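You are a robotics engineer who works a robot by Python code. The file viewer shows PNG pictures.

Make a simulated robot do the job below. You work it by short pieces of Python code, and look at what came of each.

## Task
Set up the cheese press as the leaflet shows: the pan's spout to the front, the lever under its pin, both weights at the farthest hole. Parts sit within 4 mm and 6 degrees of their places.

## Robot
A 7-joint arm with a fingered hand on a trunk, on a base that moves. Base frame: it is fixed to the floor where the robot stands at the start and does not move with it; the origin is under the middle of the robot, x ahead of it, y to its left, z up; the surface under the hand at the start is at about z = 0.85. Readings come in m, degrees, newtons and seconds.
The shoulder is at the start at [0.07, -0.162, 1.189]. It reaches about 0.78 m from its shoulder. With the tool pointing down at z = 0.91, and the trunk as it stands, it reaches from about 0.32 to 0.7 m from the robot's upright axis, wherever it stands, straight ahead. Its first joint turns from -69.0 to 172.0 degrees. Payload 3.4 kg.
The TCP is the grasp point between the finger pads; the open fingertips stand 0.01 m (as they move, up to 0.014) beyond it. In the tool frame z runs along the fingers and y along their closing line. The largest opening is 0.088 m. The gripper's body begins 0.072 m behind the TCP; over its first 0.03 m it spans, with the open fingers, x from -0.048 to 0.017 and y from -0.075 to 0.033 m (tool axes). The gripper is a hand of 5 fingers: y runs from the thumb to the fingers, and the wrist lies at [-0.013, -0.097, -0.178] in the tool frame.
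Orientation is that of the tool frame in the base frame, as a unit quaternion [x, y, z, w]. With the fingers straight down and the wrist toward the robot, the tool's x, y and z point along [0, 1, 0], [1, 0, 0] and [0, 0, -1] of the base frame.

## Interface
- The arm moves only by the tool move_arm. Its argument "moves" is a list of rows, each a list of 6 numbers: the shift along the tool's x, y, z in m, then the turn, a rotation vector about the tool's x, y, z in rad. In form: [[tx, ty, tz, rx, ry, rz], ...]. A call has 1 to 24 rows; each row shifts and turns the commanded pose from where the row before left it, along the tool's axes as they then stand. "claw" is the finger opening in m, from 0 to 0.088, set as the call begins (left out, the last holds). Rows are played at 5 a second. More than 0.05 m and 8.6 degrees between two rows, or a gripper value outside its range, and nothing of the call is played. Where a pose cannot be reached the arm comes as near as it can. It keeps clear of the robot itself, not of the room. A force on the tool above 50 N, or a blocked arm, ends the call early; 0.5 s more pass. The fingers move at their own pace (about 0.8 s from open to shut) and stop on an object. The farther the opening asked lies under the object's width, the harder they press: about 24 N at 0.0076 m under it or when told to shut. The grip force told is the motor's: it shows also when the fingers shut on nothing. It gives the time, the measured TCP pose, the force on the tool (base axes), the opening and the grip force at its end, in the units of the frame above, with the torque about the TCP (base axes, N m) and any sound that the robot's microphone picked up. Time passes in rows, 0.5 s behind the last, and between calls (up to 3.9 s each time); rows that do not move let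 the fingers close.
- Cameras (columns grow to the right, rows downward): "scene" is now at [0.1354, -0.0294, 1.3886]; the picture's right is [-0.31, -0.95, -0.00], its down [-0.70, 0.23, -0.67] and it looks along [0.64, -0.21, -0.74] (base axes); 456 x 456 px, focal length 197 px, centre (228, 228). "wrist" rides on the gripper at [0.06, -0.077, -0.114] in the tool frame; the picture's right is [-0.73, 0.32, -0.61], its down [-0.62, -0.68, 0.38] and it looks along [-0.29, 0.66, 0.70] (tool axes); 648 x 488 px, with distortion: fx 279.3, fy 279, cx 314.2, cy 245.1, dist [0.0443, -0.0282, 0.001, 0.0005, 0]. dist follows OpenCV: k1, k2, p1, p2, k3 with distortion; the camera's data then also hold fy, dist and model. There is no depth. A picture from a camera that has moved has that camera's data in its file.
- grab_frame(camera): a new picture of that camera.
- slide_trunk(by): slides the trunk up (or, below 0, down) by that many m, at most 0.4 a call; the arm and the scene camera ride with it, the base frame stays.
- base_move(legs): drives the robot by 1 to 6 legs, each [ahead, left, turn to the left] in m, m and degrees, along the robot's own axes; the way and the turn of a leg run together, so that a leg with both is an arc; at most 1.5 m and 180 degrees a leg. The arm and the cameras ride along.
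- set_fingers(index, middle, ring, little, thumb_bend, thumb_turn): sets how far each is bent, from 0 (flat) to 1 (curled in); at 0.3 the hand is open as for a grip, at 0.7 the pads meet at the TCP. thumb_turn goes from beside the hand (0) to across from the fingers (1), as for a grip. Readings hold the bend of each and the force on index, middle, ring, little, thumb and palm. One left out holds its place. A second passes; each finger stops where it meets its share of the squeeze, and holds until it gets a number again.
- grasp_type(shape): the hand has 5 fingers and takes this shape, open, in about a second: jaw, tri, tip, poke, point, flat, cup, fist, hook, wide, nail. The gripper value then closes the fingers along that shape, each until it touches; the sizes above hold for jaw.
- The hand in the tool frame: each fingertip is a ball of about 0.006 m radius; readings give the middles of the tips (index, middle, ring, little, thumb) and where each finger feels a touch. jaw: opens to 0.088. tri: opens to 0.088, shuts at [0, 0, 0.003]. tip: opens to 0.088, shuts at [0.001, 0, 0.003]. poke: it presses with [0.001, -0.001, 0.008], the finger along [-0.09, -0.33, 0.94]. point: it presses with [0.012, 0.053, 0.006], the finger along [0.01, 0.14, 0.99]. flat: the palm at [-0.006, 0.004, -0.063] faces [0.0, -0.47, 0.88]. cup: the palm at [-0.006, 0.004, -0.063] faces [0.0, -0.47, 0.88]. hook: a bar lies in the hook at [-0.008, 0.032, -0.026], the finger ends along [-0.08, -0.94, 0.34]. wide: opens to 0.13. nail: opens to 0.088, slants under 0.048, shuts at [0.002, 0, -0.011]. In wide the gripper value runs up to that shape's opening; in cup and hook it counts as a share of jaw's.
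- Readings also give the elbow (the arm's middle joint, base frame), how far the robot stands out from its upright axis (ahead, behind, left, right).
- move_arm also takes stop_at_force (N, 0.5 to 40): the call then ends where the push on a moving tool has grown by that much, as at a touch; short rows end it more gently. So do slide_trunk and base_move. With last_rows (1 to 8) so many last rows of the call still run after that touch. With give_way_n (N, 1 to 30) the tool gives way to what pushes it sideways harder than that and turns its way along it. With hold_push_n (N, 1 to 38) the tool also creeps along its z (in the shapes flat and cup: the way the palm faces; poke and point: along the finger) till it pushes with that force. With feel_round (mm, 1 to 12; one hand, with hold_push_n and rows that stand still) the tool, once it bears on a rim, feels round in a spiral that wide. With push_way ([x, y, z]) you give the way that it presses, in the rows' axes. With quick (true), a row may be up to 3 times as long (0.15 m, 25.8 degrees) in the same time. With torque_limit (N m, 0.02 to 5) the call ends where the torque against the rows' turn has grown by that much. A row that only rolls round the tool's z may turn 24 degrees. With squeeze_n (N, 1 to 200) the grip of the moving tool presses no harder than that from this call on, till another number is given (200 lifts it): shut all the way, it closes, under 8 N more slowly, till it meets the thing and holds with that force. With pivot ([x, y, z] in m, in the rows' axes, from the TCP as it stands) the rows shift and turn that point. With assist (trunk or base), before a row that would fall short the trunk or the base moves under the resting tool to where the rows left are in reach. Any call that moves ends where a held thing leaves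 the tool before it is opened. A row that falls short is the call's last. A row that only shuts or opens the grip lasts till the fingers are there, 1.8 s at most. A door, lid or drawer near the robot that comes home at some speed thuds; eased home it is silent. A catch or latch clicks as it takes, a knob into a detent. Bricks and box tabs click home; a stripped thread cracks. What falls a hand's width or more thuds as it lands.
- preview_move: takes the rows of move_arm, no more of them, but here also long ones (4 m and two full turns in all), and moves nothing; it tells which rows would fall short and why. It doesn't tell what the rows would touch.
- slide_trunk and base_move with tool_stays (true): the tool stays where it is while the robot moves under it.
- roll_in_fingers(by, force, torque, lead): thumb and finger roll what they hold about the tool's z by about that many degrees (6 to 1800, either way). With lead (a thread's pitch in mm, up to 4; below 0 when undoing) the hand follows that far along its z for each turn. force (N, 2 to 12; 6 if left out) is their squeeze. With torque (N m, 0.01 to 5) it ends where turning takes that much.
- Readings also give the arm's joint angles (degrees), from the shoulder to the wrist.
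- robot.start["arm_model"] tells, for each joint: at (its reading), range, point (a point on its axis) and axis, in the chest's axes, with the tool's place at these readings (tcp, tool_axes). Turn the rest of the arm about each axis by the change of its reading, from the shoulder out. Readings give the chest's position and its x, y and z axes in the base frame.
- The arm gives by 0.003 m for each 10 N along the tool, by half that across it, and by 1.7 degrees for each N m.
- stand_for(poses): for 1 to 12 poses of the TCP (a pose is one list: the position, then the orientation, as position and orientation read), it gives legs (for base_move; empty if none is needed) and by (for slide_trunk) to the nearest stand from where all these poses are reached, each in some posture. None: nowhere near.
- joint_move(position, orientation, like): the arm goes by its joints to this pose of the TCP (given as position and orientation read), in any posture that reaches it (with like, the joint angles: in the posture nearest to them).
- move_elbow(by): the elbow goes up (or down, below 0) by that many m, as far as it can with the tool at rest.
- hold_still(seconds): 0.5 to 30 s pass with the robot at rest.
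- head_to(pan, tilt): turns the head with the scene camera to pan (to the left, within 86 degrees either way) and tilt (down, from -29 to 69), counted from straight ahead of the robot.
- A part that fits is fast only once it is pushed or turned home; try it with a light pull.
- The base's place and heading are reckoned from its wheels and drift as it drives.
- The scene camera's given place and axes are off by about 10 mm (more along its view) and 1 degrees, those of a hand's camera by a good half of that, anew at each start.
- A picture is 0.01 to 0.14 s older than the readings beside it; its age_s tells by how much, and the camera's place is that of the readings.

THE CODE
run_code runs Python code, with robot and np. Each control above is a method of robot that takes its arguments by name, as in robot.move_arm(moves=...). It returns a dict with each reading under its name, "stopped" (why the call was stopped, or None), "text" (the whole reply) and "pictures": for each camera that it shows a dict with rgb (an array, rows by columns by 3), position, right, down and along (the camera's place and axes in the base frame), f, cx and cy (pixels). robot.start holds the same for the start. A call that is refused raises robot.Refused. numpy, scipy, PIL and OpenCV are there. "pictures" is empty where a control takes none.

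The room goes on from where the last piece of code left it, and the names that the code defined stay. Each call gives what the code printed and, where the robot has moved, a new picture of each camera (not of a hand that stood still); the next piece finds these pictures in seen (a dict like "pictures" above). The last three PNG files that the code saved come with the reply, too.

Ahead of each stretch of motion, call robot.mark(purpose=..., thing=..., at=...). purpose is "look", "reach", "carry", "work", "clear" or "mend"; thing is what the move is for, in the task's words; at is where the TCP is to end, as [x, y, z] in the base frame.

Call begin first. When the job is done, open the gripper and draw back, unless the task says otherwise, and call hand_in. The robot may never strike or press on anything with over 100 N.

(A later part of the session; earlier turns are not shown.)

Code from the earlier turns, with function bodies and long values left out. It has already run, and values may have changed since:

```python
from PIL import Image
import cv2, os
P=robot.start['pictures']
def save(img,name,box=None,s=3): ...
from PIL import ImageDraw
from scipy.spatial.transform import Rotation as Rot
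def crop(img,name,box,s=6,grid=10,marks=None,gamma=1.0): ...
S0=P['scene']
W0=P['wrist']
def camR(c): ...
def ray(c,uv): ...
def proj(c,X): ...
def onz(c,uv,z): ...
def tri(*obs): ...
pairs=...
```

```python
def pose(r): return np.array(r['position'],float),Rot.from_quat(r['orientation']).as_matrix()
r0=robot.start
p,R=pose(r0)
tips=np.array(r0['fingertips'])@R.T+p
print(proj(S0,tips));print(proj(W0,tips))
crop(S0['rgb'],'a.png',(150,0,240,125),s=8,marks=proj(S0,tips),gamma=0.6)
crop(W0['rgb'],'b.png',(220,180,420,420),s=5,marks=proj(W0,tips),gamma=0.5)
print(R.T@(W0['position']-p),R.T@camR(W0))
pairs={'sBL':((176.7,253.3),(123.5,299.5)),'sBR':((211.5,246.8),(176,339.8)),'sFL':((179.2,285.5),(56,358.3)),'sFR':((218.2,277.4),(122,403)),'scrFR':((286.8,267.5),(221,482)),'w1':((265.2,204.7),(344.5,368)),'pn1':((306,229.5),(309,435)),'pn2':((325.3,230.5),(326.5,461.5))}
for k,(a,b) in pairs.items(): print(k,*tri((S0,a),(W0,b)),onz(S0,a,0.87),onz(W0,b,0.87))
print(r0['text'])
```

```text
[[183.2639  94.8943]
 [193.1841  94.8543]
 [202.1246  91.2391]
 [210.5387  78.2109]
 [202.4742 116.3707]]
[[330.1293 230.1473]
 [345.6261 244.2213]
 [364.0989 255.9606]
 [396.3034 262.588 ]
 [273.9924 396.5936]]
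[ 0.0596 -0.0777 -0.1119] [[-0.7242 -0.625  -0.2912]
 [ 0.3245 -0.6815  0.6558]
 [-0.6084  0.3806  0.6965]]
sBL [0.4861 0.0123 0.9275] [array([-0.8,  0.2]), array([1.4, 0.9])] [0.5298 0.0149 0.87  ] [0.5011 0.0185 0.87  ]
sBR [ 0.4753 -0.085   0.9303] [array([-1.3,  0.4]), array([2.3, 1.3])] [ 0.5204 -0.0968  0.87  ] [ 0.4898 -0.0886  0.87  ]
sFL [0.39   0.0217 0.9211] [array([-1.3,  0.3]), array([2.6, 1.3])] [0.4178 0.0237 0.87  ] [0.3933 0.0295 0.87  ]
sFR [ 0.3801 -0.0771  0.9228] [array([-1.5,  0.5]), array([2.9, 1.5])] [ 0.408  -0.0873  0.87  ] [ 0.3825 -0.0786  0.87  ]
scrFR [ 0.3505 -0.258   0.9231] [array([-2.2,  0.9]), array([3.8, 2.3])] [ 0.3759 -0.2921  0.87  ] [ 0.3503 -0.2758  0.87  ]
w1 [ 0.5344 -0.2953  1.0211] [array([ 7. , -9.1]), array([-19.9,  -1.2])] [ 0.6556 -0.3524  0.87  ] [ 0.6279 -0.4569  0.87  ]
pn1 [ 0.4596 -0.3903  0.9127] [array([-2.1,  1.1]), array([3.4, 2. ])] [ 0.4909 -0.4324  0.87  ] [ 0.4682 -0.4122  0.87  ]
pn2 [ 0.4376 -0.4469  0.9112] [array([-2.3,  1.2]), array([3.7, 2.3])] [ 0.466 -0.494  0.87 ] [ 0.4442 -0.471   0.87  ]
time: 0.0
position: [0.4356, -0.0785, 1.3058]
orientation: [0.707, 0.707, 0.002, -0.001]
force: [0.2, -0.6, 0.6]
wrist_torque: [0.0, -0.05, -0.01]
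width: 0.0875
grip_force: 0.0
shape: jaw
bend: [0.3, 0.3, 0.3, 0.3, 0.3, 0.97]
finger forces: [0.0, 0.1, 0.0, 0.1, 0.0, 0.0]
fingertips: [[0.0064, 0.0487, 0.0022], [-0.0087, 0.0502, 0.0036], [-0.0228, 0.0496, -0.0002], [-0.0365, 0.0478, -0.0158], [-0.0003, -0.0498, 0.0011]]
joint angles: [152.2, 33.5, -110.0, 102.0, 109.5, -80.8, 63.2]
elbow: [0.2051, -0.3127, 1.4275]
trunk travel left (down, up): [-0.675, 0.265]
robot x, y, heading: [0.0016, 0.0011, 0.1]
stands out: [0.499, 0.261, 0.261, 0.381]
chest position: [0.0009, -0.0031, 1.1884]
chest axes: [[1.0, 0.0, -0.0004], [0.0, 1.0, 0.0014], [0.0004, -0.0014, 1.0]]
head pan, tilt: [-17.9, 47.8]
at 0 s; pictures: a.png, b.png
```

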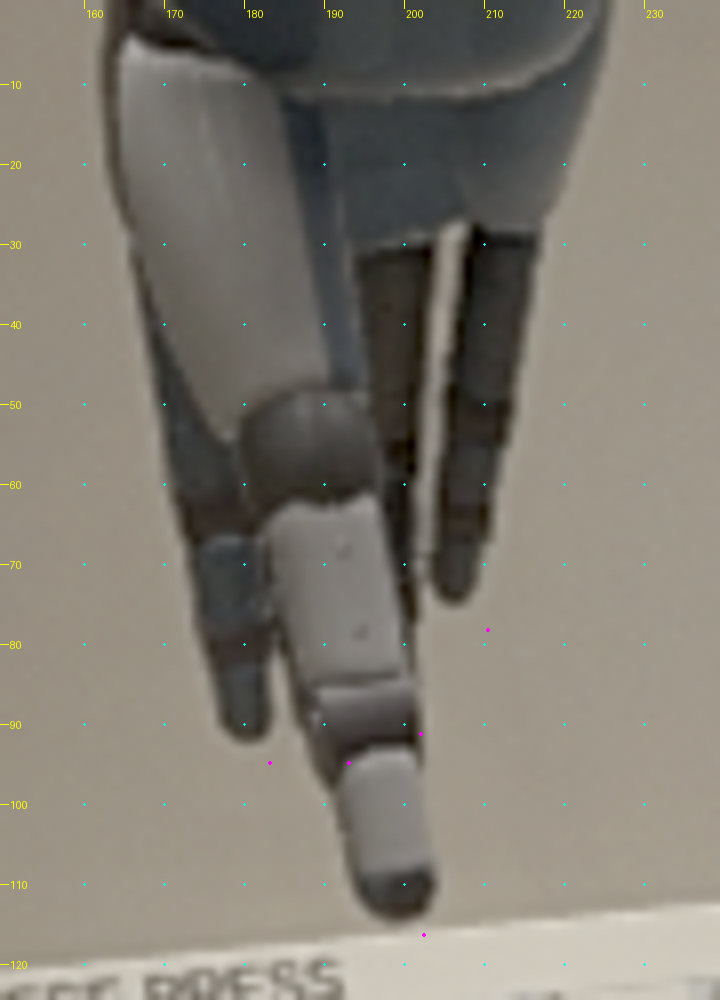

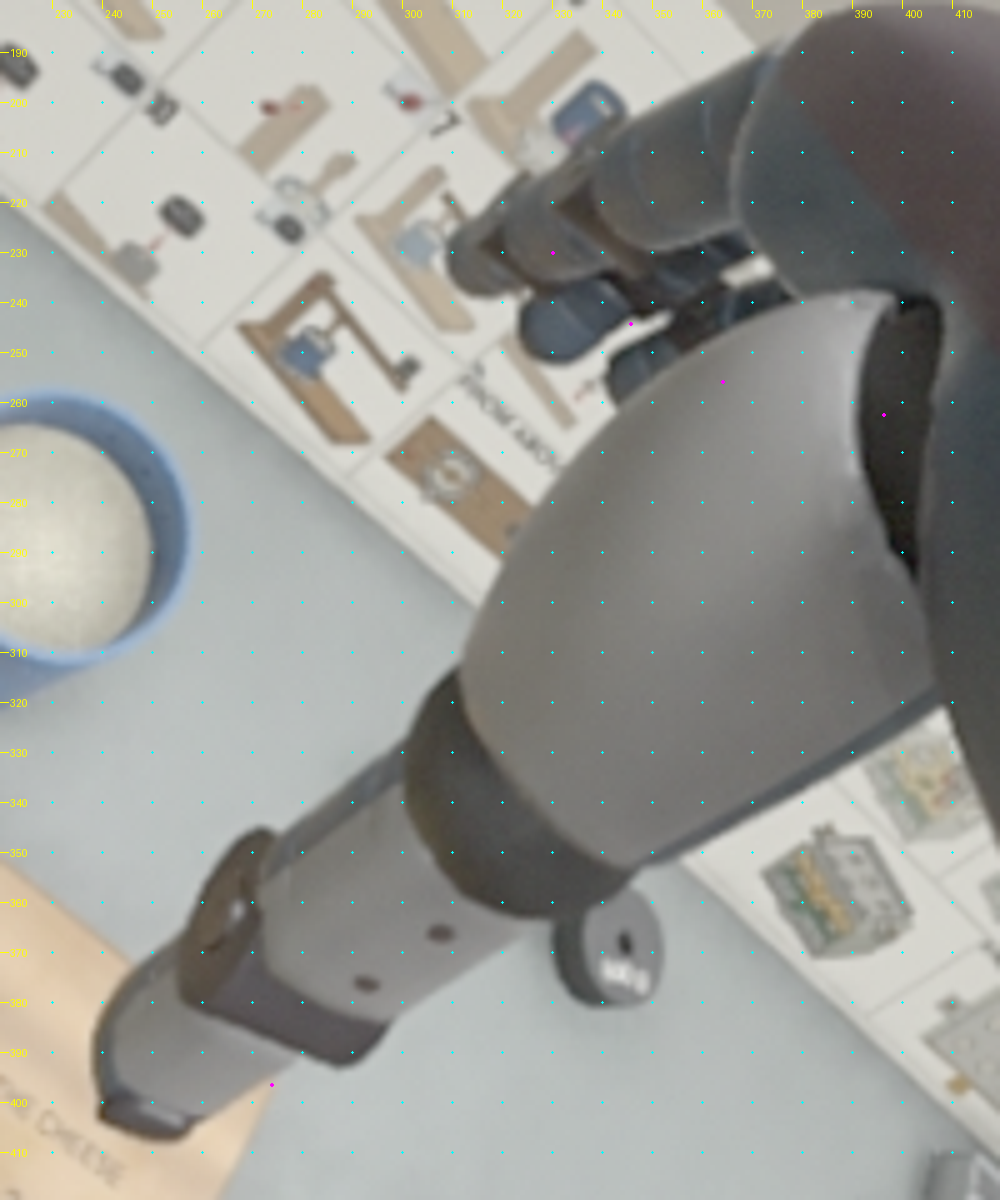

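```python
from scipy.optimize import least_squares
import copy,pickle
V={}   # views
def addview(name,pic,kind,r=None):
    c=dict(pic); c['kind']=kind
    for k in ('position','right','down','along'): c[k]=np.array(c[k],float)
    Rm=camR(c); U,_,Vt=np.linalg.svd(Rm); Rm=U@Vt; c['right'],c['down'],c['along']=Rm.T
    if r is not None: c['tcp']=pose(r); c['tips']=np.array(r['fingertips'])
    V[name]=c
addview('S0',S0,'s',r0);addview('W0',W0,'w',r0)
CAL={'s':np.zeros(6),'w':np.zeros(6)}; DV={}
def corr(c,d,dv=None):
    o=dict(c);Rm=camR(c)
    pos=c['position']+Rm@d[:3]; Rn=Rm@Rot.from_rotvec(d[3:]).as_matrix()
    if dv is not None:
        pos=pos+dv[:3]; Rn=Rot.from_rotvec(dv[3:]).as_matrix()@Rn
    o['position']=pos;o['right'],o['down'],o['along']=Rn.T
    return o
def C(n): return corr(V[n],CAL[V[n]['kind']],DV.get(n))
OBS={}  # point -> {view:uv}
def ob(pt,**kw): OBS.setdefault(pt,{}).update({k:np.array(v,float) for k,v in kw.items()})
for k,(a,b) in {'postFL':((112.5,224.7),(4.5,237)),'postFR':((137.5,221),(51.5,273.5)),'postBR':((138.7,204.5),(101.5,240)),'postBL':((115.5,207.7),(61,206.5)),
'hole':((130,233),(30,267.5)),'postbotFR':((165,278),(54,323.5)),'pegtop':((111,230),(76,178.5)),'pintop':((94.5,248.5),(19.7,175.3)),
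'sBL':((176.7,253.3),(123.5,299.5)),'sBR':((211.5,246.8),(176,339.8)),'sFL':((179.2,285.5),(56,358.3)),'sFR':((218.2,277.4),(122,403)),'scrFR':((286.8,267.5),(221,482)),'w2':((292.3,196.4),(344.5,368)),'pn1':((306,229.5),(309,435)),'pn2':((325.3,230.5),(326.5,461.5)),
'lfTL':((129,123.2),(277.6,85.3)),'lfBL':((150.7,207.7),(188,190.5))}.items(): ob(k,S0=a,W0=b)
TIPOBS=[('S0',0,(180.2,89.2)),('S0',3,(206.2,72.3)),('S0',4,(199,110)),('W0',0,(316,231.5)),('W0',1,(331.5,244)),('W0',4,(251,395))]
PT={}
def cons(X):
    o=[]
    def same(names,ax,s):
        v=np.array([X[n][ax] for n in names if n in X]); o.extend((v-v.mean())/s)
    same(['postFL','postFR','postBR','postBL'],2,0.0003)
    same(['sBL','sBR','sFL','sFR'],2,0.0005)
    same(['postFR','postbotFR'],0,0.0005);same(['postFR','postbotFR'],1,0.0005)
    o.append((X['sBL'][2]-X['scrFR'][2]-0.003)/0.002)
    o.append((X['postbotFR'][2]-X['scrFR'][2])/0.001)
    return o
def BA(sv=(0.0005,0.0015),verbose=True,tipsig=2.0):
    names=[k for k in OBS if len(OBS[k])>=2]
    views=sorted({v for k in names for v in OBS[k]}|{t[0] for t in TIPOBS})
    X0=np.array([PT[k] if k in PT else tri(*[(C(v),uv) for v,uv in OBS[k].items()])[0] for k in names])
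    x0=np.r_[CAL['s'],CAL['w'],np.concatenate([DV.get(v,np.zeros(6)) for v in views]),X0.ravel()]
    nv=len(views)
    byv={v:([i for i,k in enumerate(names) if v in OBS[k]],np.array([OBS[k][v] for k in names if v in OBS[k]])) for v in views}
    def f(x,rep=False):
        cal={'s':x[:6],'w':x[6:12]};dv=x[12:12+6*nv].reshape(-1,6);X=x[12+6*nv:].reshape(-1,3)
        res=[x[:3]/0.008,x[3:6]/0.012,x[6:9]/0.005,x[9:12]/0.008,(dv[:,:3]/sv[0]).ravel(),(dv[:,3:]/sv[1]).ravel()]
        cs={v:corr(V[v],cal[V[v]['kind']],dv[i]) for i,v in enumerate(views)}
        for v in views:
            ii,uv=byv[v]
            if len(ii):
                e=np.atleast_2d(proj(cs[v],X[ii]))-uv; res.append(e.ravel()/0.5)
                if rep: print(v,len(ii),'rms',round(float(np.sqrt((e**2).mean())),2),'dv',np.round(dv[views.index(v)]*1000,1),[(names[i],np.round(q,1)) for i,q in zip(ii,e) if np.abs(q).max()>1.2][:8])
        for v,i,uv in TIPOBS:
            p,R=V[v]['tcp']; e=proj(cs[v],R@V[v]['tips'][i]+p)-uv; res.append(e/(tipsig*(1.5 if V[v]['kind']=='w' else 0.5)))
            if rep: print('tip',v,i,np.round(e,1),end='; ')
        res.append(cons(dict(zip(names,X))))
        return np.concatenate(res)
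    s=least_squares(f,x0,loss='soft_l1',f_scale=2.0,x_scale=0.01)
    x=s.x;CAL['s']=x[:6];CAL['w']=x[6:12]
    for i,v in enumerate(views): DV[v]=x[12+6*i:18+6*i]
    for k,q in zip(names,x[12+6*nv:].reshape(-1,3)): PT[k]=q
    if verbose:
        f(x,True);print();print(CAL)
        cov=np.linalg.inv(s.jac.T@s.jac);sd=np.sqrt(np.diag(cov));print('sd',sd[:12])
        for i,k in enumerate(names):
            if not k.startswith('_'): print(k,PT[k],sd[12+6*nv+3*i:15+6*nv+3*i])
BA()
```

```text
S0 18 rms 0.17 dv [ 0.  -0.  -0.  -0.1  0.1 -0.1] []
W0 18 rms 0.09 dv [ 0.  -0.   0.1 -0.4 -0.1  0.1] []
tip S0 0 [-0.8 -0.2]; tip S0 3 [ 1.1 -0.3]; tip S0 4 [0.  0.1]; tip W0 0 [-0.8 -0.3]; tip W0 1 [-0.8  1.2]; tip W0 4 [ 0.6 -0.7]; 
{'s': array([ 0.0001,  0.0031,  0.0044, -0.0047,  0.0118,  0.0026]), 'w': array([ 0.0074, -0.0005, -0.0026,  0.0002,  0.0115, -0.0112])}
sd [0.0022 0.003  0.0042 0.0068 0.0058 0.006  0.0012 0.0014 0.0021 0.0049 0.0045 0.0057]
postFL [0.4316 0.0897 1.121 ] [0.002  0.003  0.0044]
postFR [0.4274 0.0471 1.121 ] [0.0019 0.0023 0.0044]
postBR [0.4727 0.043  1.1211] [0.0024 0.0022 0.0044]
postBL [0.4773 0.0857 1.121 ] [0.0026 0.0029 0.0044]
hole [0.4289 0.0685 1.093 ] [0.002  0.0027 0.0051]
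postbotFR [0.4273 0.0475 0.9001] [0.0022 0.0025 0.0098]
pegtop [0.5818 0.1607 0.9693] [0.0058 0.0052 0.0099]
pintop [0.5477 0.2094 0.9478] [0.0052 0.0062 0.0103]
sBL [0.4976 0.0048 0.9019] [0.0033 0.0022 0.0099]
sBR [ 0.4877 -0.0977  0.9018] [0.0031 0.0023 0.0099]
sFL [0.3946 0.0147 0.9018] [0.0021 0.0023 0.0099]
sFR [ 0.3849 -0.0884  0.9018] [0.002  0.0022 0.0099]
scrFR [ 0.3547 -0.2794  0.8998] [0.0024 0.0057 0.0098]
w2 [ 0.6271 -0.4595  0.8963] [0.0075 0.0113 0.0124]
pn1 [ 0.4737 -0.4272  0.8797] [0.0039 0.0096 0.0116]
pn2 [ 0.4503 -0.4886  0.8779] [0.0038 0.011  0.0116]
lfTL [0.8929 0.0585 1.1284] [0.0215 0.0046 0.011 ]
lfBL [0.7564 0.067  0.8758] [0.0125 0.0041 0.0159]
at 0 s; pictures: none, as the robot has not moved
```

```python
c=C('S0');zt=0.872
def fitcirc(Q):
    Q=np.array(Q)[:,:2];A=np.c_[2*Q,np.ones(len(Q))];s=np.linalg.lstsq(A,(Q**2).sum(1),rcond=None)[0]
    r=np.sqrt(s[2]+s[0]**2+s[1]**2);return s[:2],r,np.abs(np.linalg.norm(Q-s[:2],axis=1)-r).max()
print('pan',fitcirc([onz(c,u,zt+0.014) for u in [(299.3,233),(305,225),(315,223),(326,226),(336,234),(342,244),(340.5,250.5),(330,255.5),(320,255),(310,250),(302,242)]]))
for n,u,z in [('spoutL',(341.8,263.5),zt+0.005),('spoutR',(346.5,259.5),zt+0.005),('levLb',(348,224),zt+.024),('levLf',(349.5,228),zt+.024),('levRb',(450.5,216.3),zt+.024),('levRf',(453,220),zt+.024),('h1',(360,224.8),zt+.024),('h2',(375,223.8),zt+.024),('h3',(390,222.7),zt+.024),('w1',(265.2,204.7),zt+.028),('w2',(292.3,196.4),zt+.028),('folltop',(106,288.3),zt+.035),('bFL',(140.3,305.5),zt+.024),('bFR',(295,271.5),zt+.024),('bBR',(274,229.3),zt+.024),('tableFL',(57.5,341),zt),('tableF',(420,259),zt),('tableBL',(106,183),zt)]: print(n,onz(c,u,z))
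print('foll',fitcirc([onz(c,u,zt+0.008) for u in [(92,301),(97,288),(107,280),(118,277.3),(128,281),(130.7,289),(126,300),(116,309.5),(104,312.7),(95,309)]]))
for z in (0.95,0.96,0.97): print('mould',z,fitcirc([onz(c,u,z) for u in [(189.3,209),(194,200.5),(206,197),(218,201),(222,208),(217,215.5),(205,218.5),(193,215.5)]]),fitcirc([onz(C('W0'),u,z) for u in [(204,284),(212,264),(230,257),(250,266),(258,285),(251,305),(234,312),(213,304)]]))
crop(S0['rgb'],'a.png',(290,215,356,270),s=18,gamma=1.3)
crop(S0['rgb'],'b.png',(400,200,456,245),s=18,gamma=0.8)
crop(W0['rgb'],'c.png',(260,410,380,488),s=10,gamma=1.3)
```

```text
pan (array([ 0.4219, -0.4434]), np.float64(0.06626960125183626), np.float64(0.004538211021388579))
spoutL [ 0.325  -0.4537  0.877 ]
spoutR [ 0.3321 -0.4768  0.877 ]
levLb [ 0.4395 -0.564   0.896 ]
levLf [ 0.423  -0.5559  0.896 ]
levRb [ 0.3563 -0.9363  0.896 ]
levRf [ 0.3406 -0.9256  0.896 ]
h1 [ 0.4237 -0.6002  0.896 ]
h2 [ 0.4115 -0.6523  0.896 ]
h3 [ 0.3994 -0.7055  0.896 ]
w1 [ 0.6127 -0.337   0.9   ]
w2 [ 0.6238 -0.4574  0.9   ]
folltop [0.4422 0.1908 0.907 ]
bFL [0.3751 0.1133 0.896 ]
bFR [ 0.3377 -0.2964  0.896 ]
bBR [ 0.4966 -0.3138  0.896 ]
tableFL [0.3625 0.3027 0.872 ]
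tableF [ 0.2644 -0.6977  0.872 ]
tableBL [0.9849 0.242  0.872 ]
foll (array([0.4387, 0.1883]), np.float64(0.04759490696154288), np.float64(0.001120345330545433))
mould 0.95 (array([ 0.6121, -0.115 ]), np.float64(0.0525211144957434), np.float64(0.0018935588629191077)) (array([ 0.603 , -0.1143]), np.float64(0.051885985593038746), np.float64(0.0006265018808956357))
mould 0.96 (array([ 0.6011, -0.113 ]), np.float64(0.05130876846986227), np.float64(0.0018498498025849089)) (array([ 0.5978, -0.1124]), np.float64(0.05079210978917688), np.float64(0.0006132937816232115))
mould 0.97 (array([ 0.5901, -0.111 ]), np.float64(0.050096422443977454), np.float64(0.0018061407422489267)) (array([ 0.5927, -0.1105]), np.float64(0.04969823398531663), np.float64(0.0006000856823498921))
at 0 s; pictures: a.png, b.png, c.png
```

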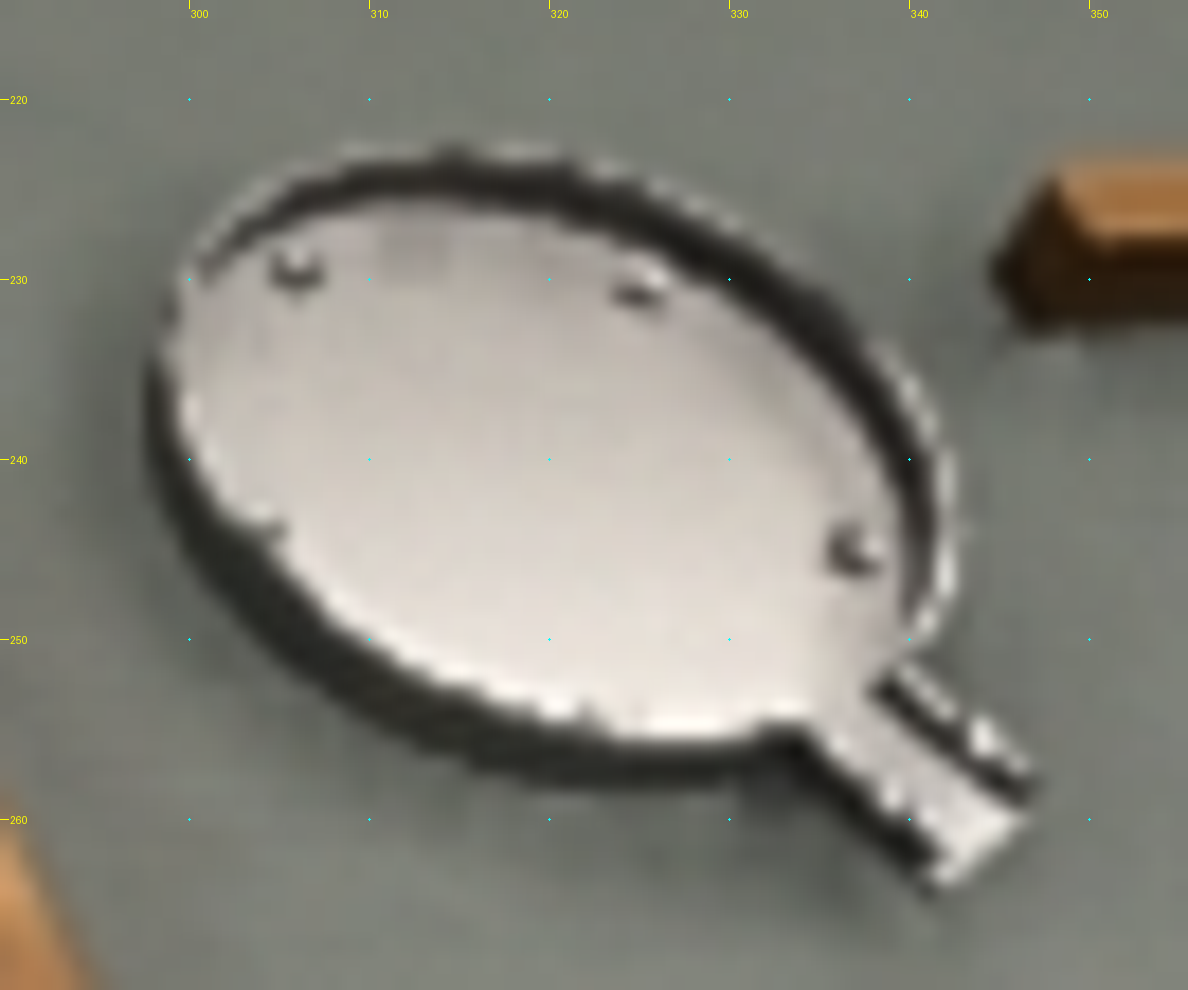

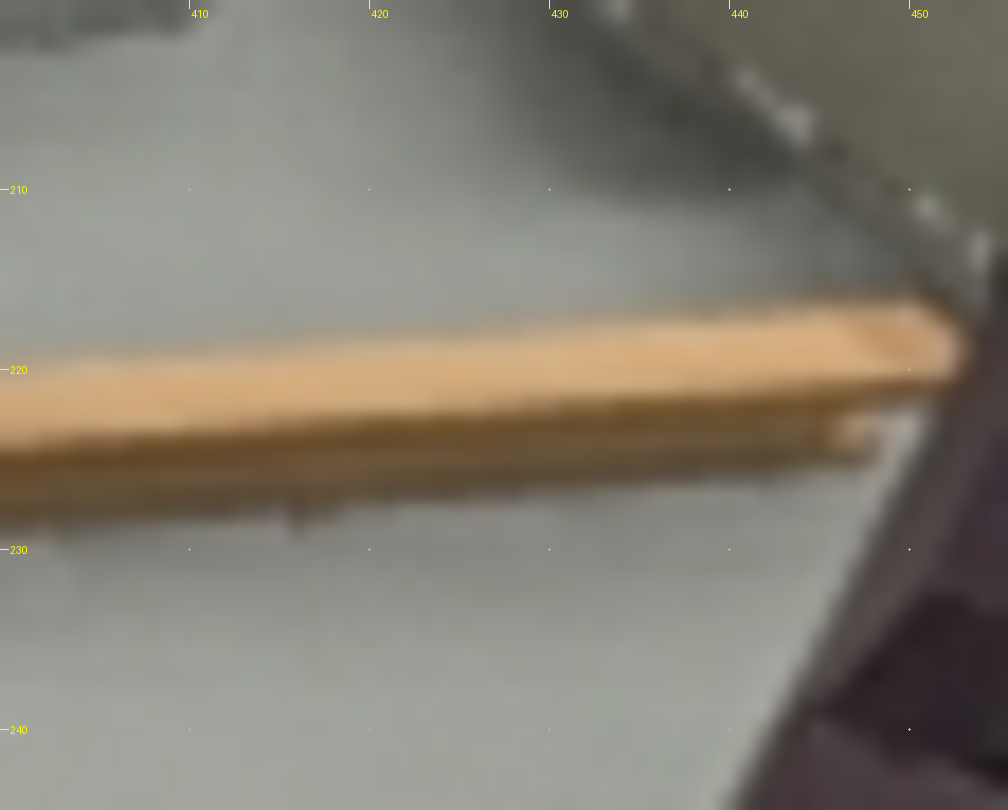

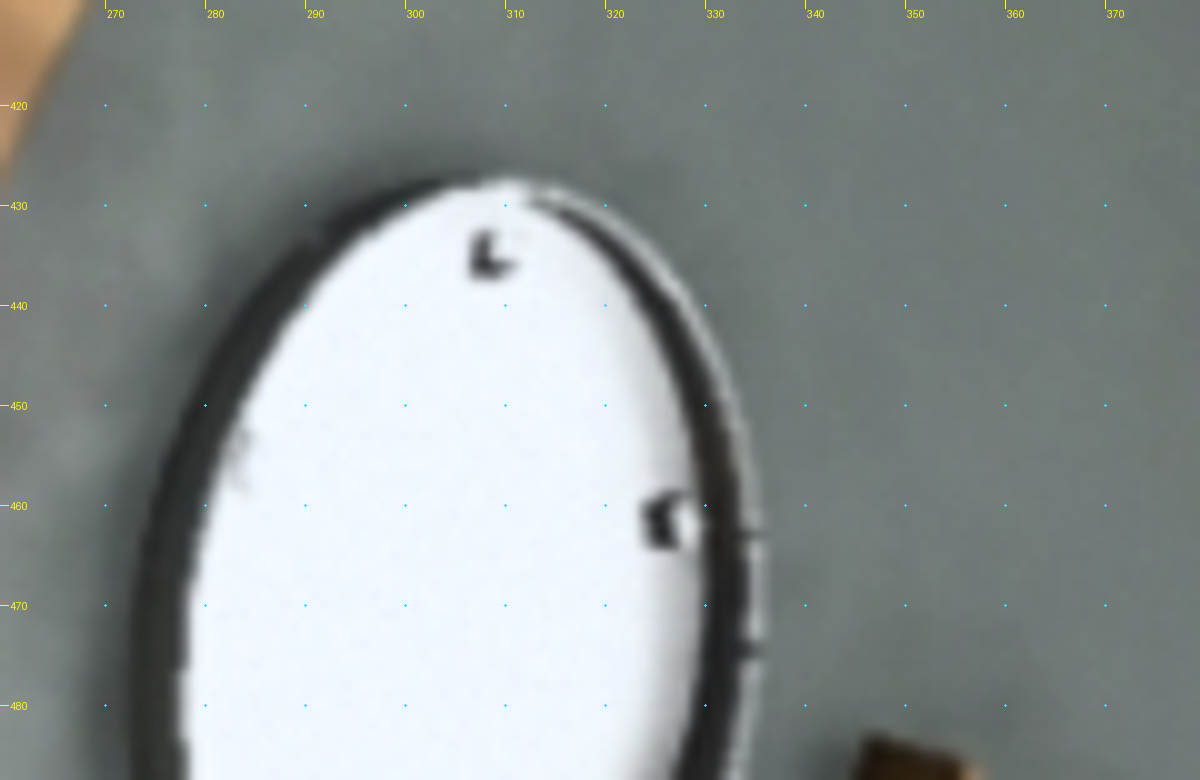

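```python
from scipy.spatial.transform import Slerp
def Rz(a): return Rot.from_euler('z',a,degrees=True).as_matrix()
def Rx(a): return Rot.from_euler('x',a,degrees=True).as_matrix()
def Ry(a): return Rot.from_euler('y',a,degrees=True).as_matrix()
RD=np.array([[0,1,0],[1,0,0],[0,0,-1.]]).T
def ori(psi,pitch=0,roll=0):
    # psi: world heading of tool y; pitch>0: tool z leans toward tool +y (fingers higher); roll about tool y
    return Rz(psi)@RD@Rx(-pitch)@Ry(roll)
def quat(R): return Rot.from_matrix(R).as_quat().tolist()
ST={'r':r0,'cmd':pose(r0)}
def rows_for(way,start=None,step=0.04,astep=7.5,ease=True):
    p,R=ST['cmd'] if start is None else start
    P_=[p]+[np.array(w[0],float) for w in way];Rs=[R]+[w[1] for w in way]
    L=[max(np.linalg.norm(P_[i+1]-P_[i])/step,np.degrees(Rot.from_matrix(Rs[i].T@Rs[i+1]).magnitude())/astep,1e-6) for i in range(len(way))]
    T=np.r_[0,np.cumsum(L)];n=max(1,int(np.ceil(T[-1]-1e-6)))
    if ease and n>=4:
        w=np.ones(n+1);w[0]=w[-1]=0.5;ts=np.cumsum(w)/w.sum()*T[-1]
    else: ts=np.arange(1,n+1)/n*T[-1]
    ts=np.minimum(ts,T[-1])
    sl=Slerp(T,Rot.from_matrix(Rs));P_=np.array(P_);rows=[]
    for t in ts:
        q=np.array([np.interp(t,T,P_[:,k]) for k in range(3)]);Q=sl(t).as_matrix()
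        rows.append(np.r_[R.T@(q-p),Rot.from_matrix(R.T@Q).as_rotvec()].round(6).tolist());p,R=q,Q
    return rows
def show(r):
    p,R=pose(r)
    e=ST['cmd']
    print('t',r['time'],'p',p,'err mm',np.round((p-e[0])*1000,1),'deg',np.round(np.degrees(Rot.from_matrix(R@e[1].T).as_rotvec()),1),'F',r['force'],'T',r['wrist_torque'],'w',r['width'],'g',r['grip_force'],'ff',r['finger forces'],'stopped',r['stopped'])
    print('   q',r['joint angles'],'elbow',r['elbow'],'chest',r['chest position'])
    known=('time','position','orientation','force','wrist_torque','width','grip_force','shape','bend','finger forces','fingertips','joint angles','elbow','trunk travel','robot x','stands out','chest','head pan')
    for l in r['text'].split('\n'):
        if not l.startswith(known): print('   >',l)
LOG=[]
def go(way,name=None,step=0.04,astep=7.5,ease=True,extra=0,**kw):
    rows=rows_for(way,step=step,astep=astep,ease=ease)+[[0]*6]*extra
    while rows:
        r=robot.move_arm(moves=rows[:24],**kw);rows=rows[24:]
        if r['stopped']: break
    ST['r']=r;LOG.append(r)
    ST['cmd']=(np.array(way[-1][0],float),way[-1][1])
    show(r)
    if r['stopped'] or 'hold_push_n' in kw or 'give_way_n' in kw: ST['cmd']=pose(r)
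    if name: keep(name,r)
    return r
def keep(name,r):
    for k,pre in (('wrist','W'),('scene','S')):
        if k in r['pictures']: addview(pre+name,r['pictures'][k],k[0],r)
def prev(way,start=None):
    r=robot.preview_move(moves=rows_for(way,start=start,step=0.15,astep=25,ease=False));print(r['text'])
AM=r0['arm_model']
def fk(q):
    T=np.eye(4);pts=[]
    for i in range(7):
        pts.append(T[:3,:3]@np.array(AM['point'][i])+T[:3,3])
        a=np.array(AM['axis'][i]);a=a/np.linalg.norm(a);Rr=Rot.from_rotvec(a*np.radians(q[i]-AM['at'][i])).as_matrix();pt=np.array(AM['point'][i])
        M=np.eye(4);M[:3,:3]=Rr;M[:3,3]=pt-Rr@pt;T=T@M
    return T[:3,:3]@np.array(AM['tcp'])+T[:3,3],T[:3,:3]@np.array(AM['tool_axes']).T,np.array(pts)
LO,HI=np.array(AM['range']).T
def ik(p,R,q0,chest=None,w=0.0003):
    ch=np.array(ST['r']['chest position']) if chest is None else np.array(chest)
    def f(q):
        a,B,_=fk(q);return np.r_[(a+ch-p)*10,Rot.from_matrix(B@R.T).as_rotvec()*2,w*(q-q0)*0.3]
    s=least_squares(f,np.clip(q0,LO+.1,HI-.1),bounds=(LO,HI));e=f(s.x)
    return s.x.round(0),round(np.linalg.norm(e[:3])*100,1),round(np.degrees(np.linalg.norm(e[3:6])/2),1),(fk(s.x)[2][3]+ch).round(2)
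q=np.array(r0['joint angles'])
for psi in (88,60,30,-23):
  for pit in (0,15):
    print(psi,pit,ik(np.array([0.42,-0.51,0.885]),ori(psi,pit),q),ik(np.array([0.42,-0.105,0.91]),ori(psi-18,pit),q))
prev([([0.42,-0.5,1.0],ori(88,12)),([0.42,-0.51,0.88],ori(88,12)),([0.42,-0.51,0.95],ori(88,12)),([0.42,-0.105,0.95],ori(70,12)),([0.42,-0.105,0.9],ori(70,12))])
```

```text
88 0 (array([  92.,   62., -143.,   38.,  164.,  -81., -133.]), np.float64(10.8), np.float64(4.9), array([ 0.23, -0.43,  1.17])) (array([ 100.,   53., -126.,  118.,   90.,  -26.,  -11.]), np.float64(0.0), np.float64(0.0), array([ 0.27, -0.4 ,  1.21]))
88 15 (array([  88.,   69., -131.,   43.,  164.,  -81., -133.]), np.float64(28.5), np.float64(13.4), array([ 0.2 , -0.44,  1.17])) (array([  83.,   63., -110.,  117.,  106.,  -20.,  -38.]), np.float64(0.0), np.float64(0.0), array([ 0.23, -0.43,  1.16]))
60 0 (array([  75.,   72., -103.,   43.,  146.,  -74., -105.]), np.float64(0.0), np.float64(0.0), array([ 0.19, -0.45,  1.15])) (array([  98.,   54., -123.,  128.,   44.,  -38.,   54.]), np.float64(0.0), np.float64(0.0), array([ 0.27, -0.4 ,  1.2 ]))
60 15 (array([  66.,   70.,  -99.,   34.,  164.,  -81., -116.]), np.float64(6.4), np.float64(2.7), array([ 0.19, -0.44,  1.13])) (array([  82.,   64., -113.,  131.,   18.,  -32.,   64.]), np.float64(0.0), np.float64(0.0), array([ 0.23, -0.43,  1.16]))
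30 0 (array([  95.,   84., -126.,   68.,  144.,  -44.,  -74.]), np.float64(0.0), np.float64(0.0), array([ 0.13, -0.47,  1.18])) (array([  96.,   47., -123.,  134.,   32.,  -64.,   94.]), np.float64(0.0), np.float64(0.0), array([ 0.3 , -0.37,  1.2 ]))
30 15 (array([ 31.,  85., -61.,  65., 164., -46., -96.]), np.float64(0.0), np.float64(0.0), array([ 0.11, -0.47,  1.15])) (array([  88.,   50., -125.,  140.,    5.,  -72.,  104.]), np.float64(0.0), np.float64(0.0), array([ 0.29, -0.38,  1.17]))
-23 0 (array([ 119.,   92., -144.,   95.,   58.,  -35.,   46.]), np.float64(0.0), np.float64(0.0), array([ 0.09, -0.47,  1.17])) (array([ 108.,   19., -135.,  127.,   60.,  -81.,  155.]), np.float64(0.0), np.float64(0.0), array([ 0.36, -0.24,  1.26]))
-23 15 (array([ 119.,   99., -147.,  102.,   21.,  -28.,   75.]), np.float64(0.0), np.float64(0.0), array([ 0.05, -0.47,  1.15])) (array([ 113.,   -1., -147.,  127.,   63.,  -81.,  172.]), np.float64(2.9), np.float64(1.6), array([ 0.36, -0.14,  1.29]))
would fall short: row 3, 4, 5, 6 (row 3: joint 3, 6 at its end (1 is at the shoulder); short by 0.02 m and 4.0 degrees; another posture of the arm reaches the last pose; with assist the robot looks for a place from which the rows are in reach)
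fingertips at the last pose, as now bent (base frame): [[0.43, -0.059, 0.908], [0.444, -0.063, 0.908], [0.457, -0.069, 0.911], [0.467, -0.078, 0.926], [0.402, -0.152, 0.889]]
at 0 s; pictures: scene, wrist
```

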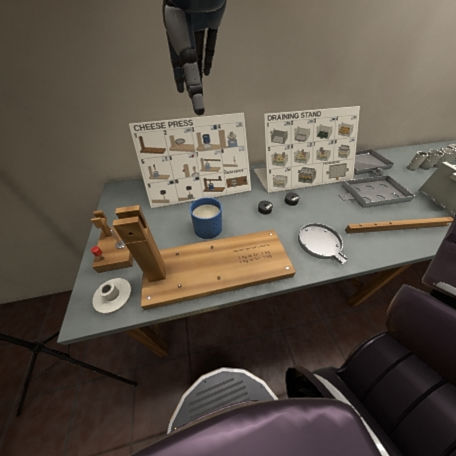

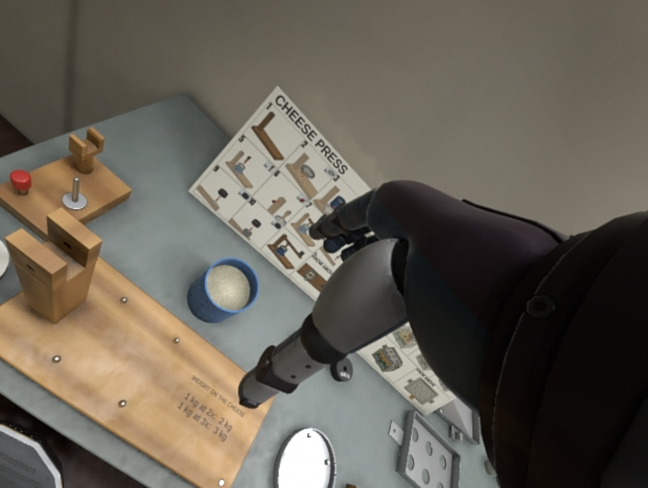

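```python
for dy,dz in ((-0.15,0),(-0.2,0),(-0.2,0.08),(-0.25,0.08),(-0.25,0.15)):
    o=np.array([0,-dy,-dz])
    print('---',dy,dz)
    prev([(o+[0.42,-0.5,1.0],ori(83,10)),(o+[0.42,-0.51,0.88],ori(83,10)),(o+[0.42,-0.51,0.95],ori(83,10)),(o+[0.42,-0.105,0.95],ori(65,10)),(o+[0.42,-0.105,0.9],ori(65,10)),(o+[0.42,-0.105,1.05],ori(65,10)),(o+[0.595,-0.11,1.05],ori(0,0)),(o+[0.595,-0.11,0.94],ori(0,0)),(o+[0.595,-0.11,1.02],ori(0,0)),(o+[0.44,-0.04,1.02],ori(10,0)),(o+[0.44,-0.04,0.96],ori(10,0))])
    print(ik(o+[0.42,-0.51,0.885],ori(83,10),q),ik(o+[0.42,-0.105,0.9],ori(65,10),q),ik(o+[0.595,-0.11,0.94],ori(0,0),q),ik(o+[0.44,-0.04,0.96],ori(10,0),q),sep='\n')
```

```text
--- -0.15 0
every row is in reach
fingertips at the last pose, as now bent (base frame): [[0.486, 0.122, 0.957], [0.489, 0.108, 0.956], [0.491, 0.095, 0.96], [0.492, 0.082, 0.976], [0.389, 0.1, 0.959]]
(array([  79.,   73., -107.,   72.,  148.,  -69., -108.]), np.float64(0.0), np.float64(0.0), array([ 0.18, -0.45,  1.16]))
(array([  84.,   35., -111.,  118.,   41.,  -30.,   45.]), np.float64(0.0), np.float64(0.0), array([ 0.34, -0.32,  1.15]))
(array([ 101.,    6., -123.,   80.,   66.,  -53.,   90.]), np.float64(0.0), np.float64(0.0), array([ 0.38, -0.17,  1.24]))
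(array([ 106.,    2., -116.,  111.,   57.,  -69.,  111.]), np.float64(0.0), np.float64(0.0), array([ 0.37, -0.15,  1.26]))
--- -0.2 0
every row is in reach
fingertips at the last pose, as now bent (base frame): [[0.486, 0.172, 0.957], [0.489, 0.158, 0.956], [0.491, 0.145, 0.959], [0.492, 0.132, 0.975], [0.389, 0.15, 0.959]]
(array([  81.,   73., -108.,   83.,  145.,  -60., -100.]), np.float64(0.0), np.float64(0.0), array([ 0.18, -0.45,  1.16]))
(array([  84.,   25., -110.,  114.,   38.,  -34.,   51.]), np.float64(0.0), np.float64(0.0), array([ 0.36, -0.27,  1.15]))
(array([ 101.,   -3., -125.,   72.,   71.,  -53.,   89.]), np.float64(0.0), np.float64(0.0), array([ 0.38, -0.12,  1.23]))
(array([ 107.,   -7., -117.,  101.,   62.,  -67.,  111.]), np.float64(0.0), np.float64(0.0), array([ 0.36, -0.1 ,  1.27]))
--- -0.2 0.08
would fall short: row 10, 11, 12, 13, 14, 15 (row 10: joint 3, 5 at its end (1 is at the shoulder); short by 0.037 m and 13.0 degrees; another posture of the arm reaches the last pose; with assist the robot looks for a place from which the rows are in reach)
fingertips at the last pose, as now bent (base frame): [[0.486, 0.172, 0.877], [0.489, 0.158, 0.876], [0.491, 0.144, 0.879], [0.492, 0.131, 0.895], [0.389, 0.15, 0.879]]
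(array([  60.,   66.,  -95.,   72.,  145.,  -58., -109.]), np.float64(0.0), np.float64(0.0), array([ 0.2 , -0.43,  1.11]))
(array([  70.,   24., -109.,  104.,   29.,  -29.,   48.]), np.float64(0.0), np.float64(0.0), array([ 0.34, -0.26,  1.08]))
(array([  90.,   -5., -127.,   64.,   63.,  -49.,   93.]), np.float64(0.0), np.float64(0.0), array([ 0.38, -0.11,  1.17]))
(array([  94.,   -9., -121.,   96.,   50.,  -67.,  113.]), np.float64(0.0), np.float64(0.0), array([ 0.37, -0.09,  1.19]))
--- -0.25 0.08
would fall short: row 10, 11, 12, 13, 14, 15 (row 10: joint 3, 5 at its end (1 is at the shoulder); short by 0.038 m and 13.0 degrees; another posture of the arm reaches the last pose; with assist the robot looks for a place from which the rows are in reach)
fingertips at the last pose, as now bent (base frame): [[0.485, 0.222, 0.877], [0.489, 0.208, 0.876], [0.491, 0.194, 0.879], [0.492, 0.181, 0.895], [0.389, 0.2, 0.878]]
(array([  60.,   65.,  -95.,   81.,  140.,  -50., -101.]), np.float64(0.0), np.float64(0.0), array([ 0.2 , -0.43,  1.11]))
(array([  71.,   15., -110.,   98.,   29.,  -31.,   52.]), np.float64(0.0), np.float64(0.0), array([ 0.36, -0.22,  1.08]))
(array([  88.,  -16., -130.,   52.,   71.,  -48.,   88.]), np.float64(0.0), np.float64(0.0), array([ 0.36, -0.06,  1.16]))
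(array([  95.,  -19., -123.,   85.,   57.,  -63.,  112.]), np.float64(0.0), np.float64(0.0), array([ 0.36, -0.04,  1.2 ]))
--- -0.25 0.15
would fall short: row 10, 11, 12, 13, 14, 15 (row 10: joint 3, 5 at its end (1 is at the shoulder); short by 0.047 m and 16.0 degrees; another posture of the arm reaches the last pose; with assist the robot looks for a place from which the rows are in reach)
fingertips at the last pose, as now bent (base frame): [[0.485, 0.221, 0.807], [0.489, 0.208, 0.806], [0.491, 0.194, 0.809], [0.492, 0.181, 0.825], [0.389, 0.199, 0.808]]
(array([  45.,   56.,  -83.,   67.,  138.,  -53., -109.]), np.float64(0.0), np.float64(0.0), array([ 0.21, -0.41,  1.06]))
(array([  60.,   13., -108.,   86.,   24.,  -25.,   47.]), np.float64(0.0), np.float64(0.0), array([ 0.33, -0.2 ,  1.03]))
(array([  75.,  -21., -135.,   34.,   72.,  -42.,   82.]), np.float64(0.0), np.float64(0.0), array([ 0.34, -0.04,  1.1 ]))
(array([  83.,  -20., -127.,   76.,   49.,  -61.,  112.]), np.float64(0.0), np.float64(0.0), array([ 0.35, -0.03,  1.14]))
at 0 s; pictures: scene, wrist
```

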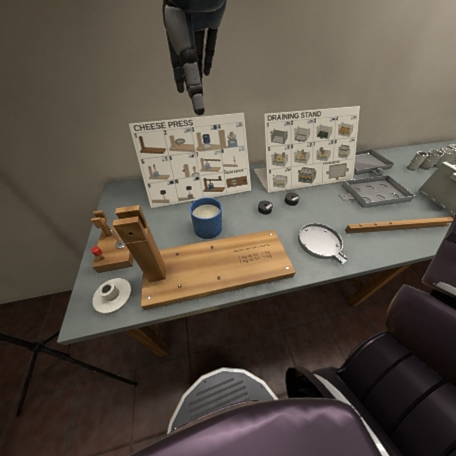

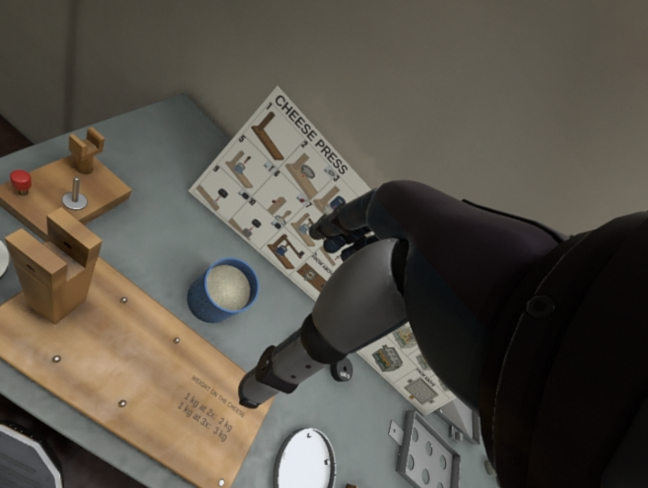

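```python
print([onz(C('S0'),u,0.02) for u in [(136,384),(18,415),(165,355),(352,304)]])
robot.mark(purpose='reach',thing='pan',at=[0.42,-0.51,0.885])
r=robot.base_move(legs=[[0,-0.15,0]]);ST['r']=r;ST['cmd']=pose(r);show(r);print(r['robot x, y, heading'],r['pictures'].keys());keep('1',r)
```

```text
[array([0.3724, 0.4082, 0.02  ]), array([0.4316, 0.9685, 0.02  ]), array([0.4586, 0.2439, 0.02  ]), array([ 0.3547, -1.0167,  0.02  ])]
t 1.9 p [ 0.4348 -0.2348  1.3052] err mm [0. 0. 0.] deg [0. 0. 0.] F [-0.4, -0.6, 0.7] T [-0.01, 0.01, 0.01] w 0.0875 g 0.1 ff [0.0, 0.0, 0.1, 0.0, 0.0, 0.1] stopped None
   q [152.2, 33.7, -110.0, 102.1, 109.4, -80.7, 63.2] elbow [0.2024, -0.4601, 1.4253] chest [0.0005, -0.1546, 1.1887]
[-0.002, -0.1516, 0.0] dict_keys([])
at 2 s; pictures: scene, wrist
```

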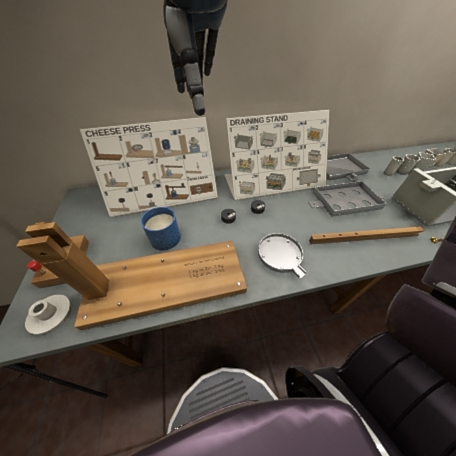

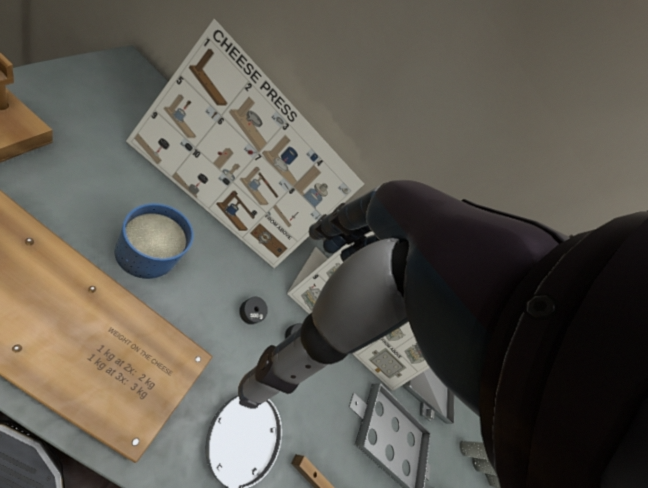

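```python
addview('S1',seen['scene'],'s',r);addview('W1',seen['wrist'],'w',r)
def chk(r,pic):
    p,R=pose(r);a,B,_=fk(r['joint angles']);A=np.array(r['chest axes']).T
    print('read',p,'fk',A@a+r['chest position'],'cam in tool',R.T@(pic['position']-p),np.round(np.degrees(Rot.from_matrix(R.T@camR(pic)).as_rotvec()),2),r['orientation'],r['chest axes'])
chk(r0,W0);chk(r,seen['wrist'])
print(seen['scene']['position'],S0['position'],seen['scene']['along'],S0['along'])
rr=robot.grab_frame(camera='wrist');chk(rr,rr['pictures']['wrist']) if 'position' in rr else print(rr.keys(),rr['pictures']['wrist']['position'],seen['wrist']['position'])
crop(V['W1']['rgb'],'a.png',(120,10,380,280),s=5,grid=20)
crop(V['S1']['rgb'],'b.png',(210,195,456,290),s=6)
```

```text
read [ 0.4356 -0.0785  1.3058] fk [ 0.4349 -0.0794  1.3057] cam in tool [ 0.0596 -0.0777 -0.1119] [-39.44  45.44 136.01] [0.707, 0.707, 0.002, -0.001] [[1.0, 0.0, -0.0004], [0.0, 1.0, 0.0014], [0.0004, -0.0014, 1.0]]
read [ 0.4348 -0.2348  1.3052] fk [ 0.4347 -0.2317  1.306 ] cam in tool [ 0.0607 -0.0759 -0.1122] [-39.15  45.43 136.2 ] [0.707, 0.707, 0.002, -0.001] [[1.0, 0.0, -0.0004], [0.0, 1.0, 0.0024], [0.0004, -0.0024, 1.0]]
[ 0.1354 -0.1826  1.3886] [ 0.1354 -0.0294  1.3886] [ 0.639  -0.2053 -0.7413] [ 0.639  -0.206  -0.7411]
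dict_keys(['stopped', 'text', 'taken', 'pictures']) [ 0.3587 -0.1746  1.4175] [ 0.3587 -0.1746  1.4175]
at 2 s; pictures: a.png, b.png
```

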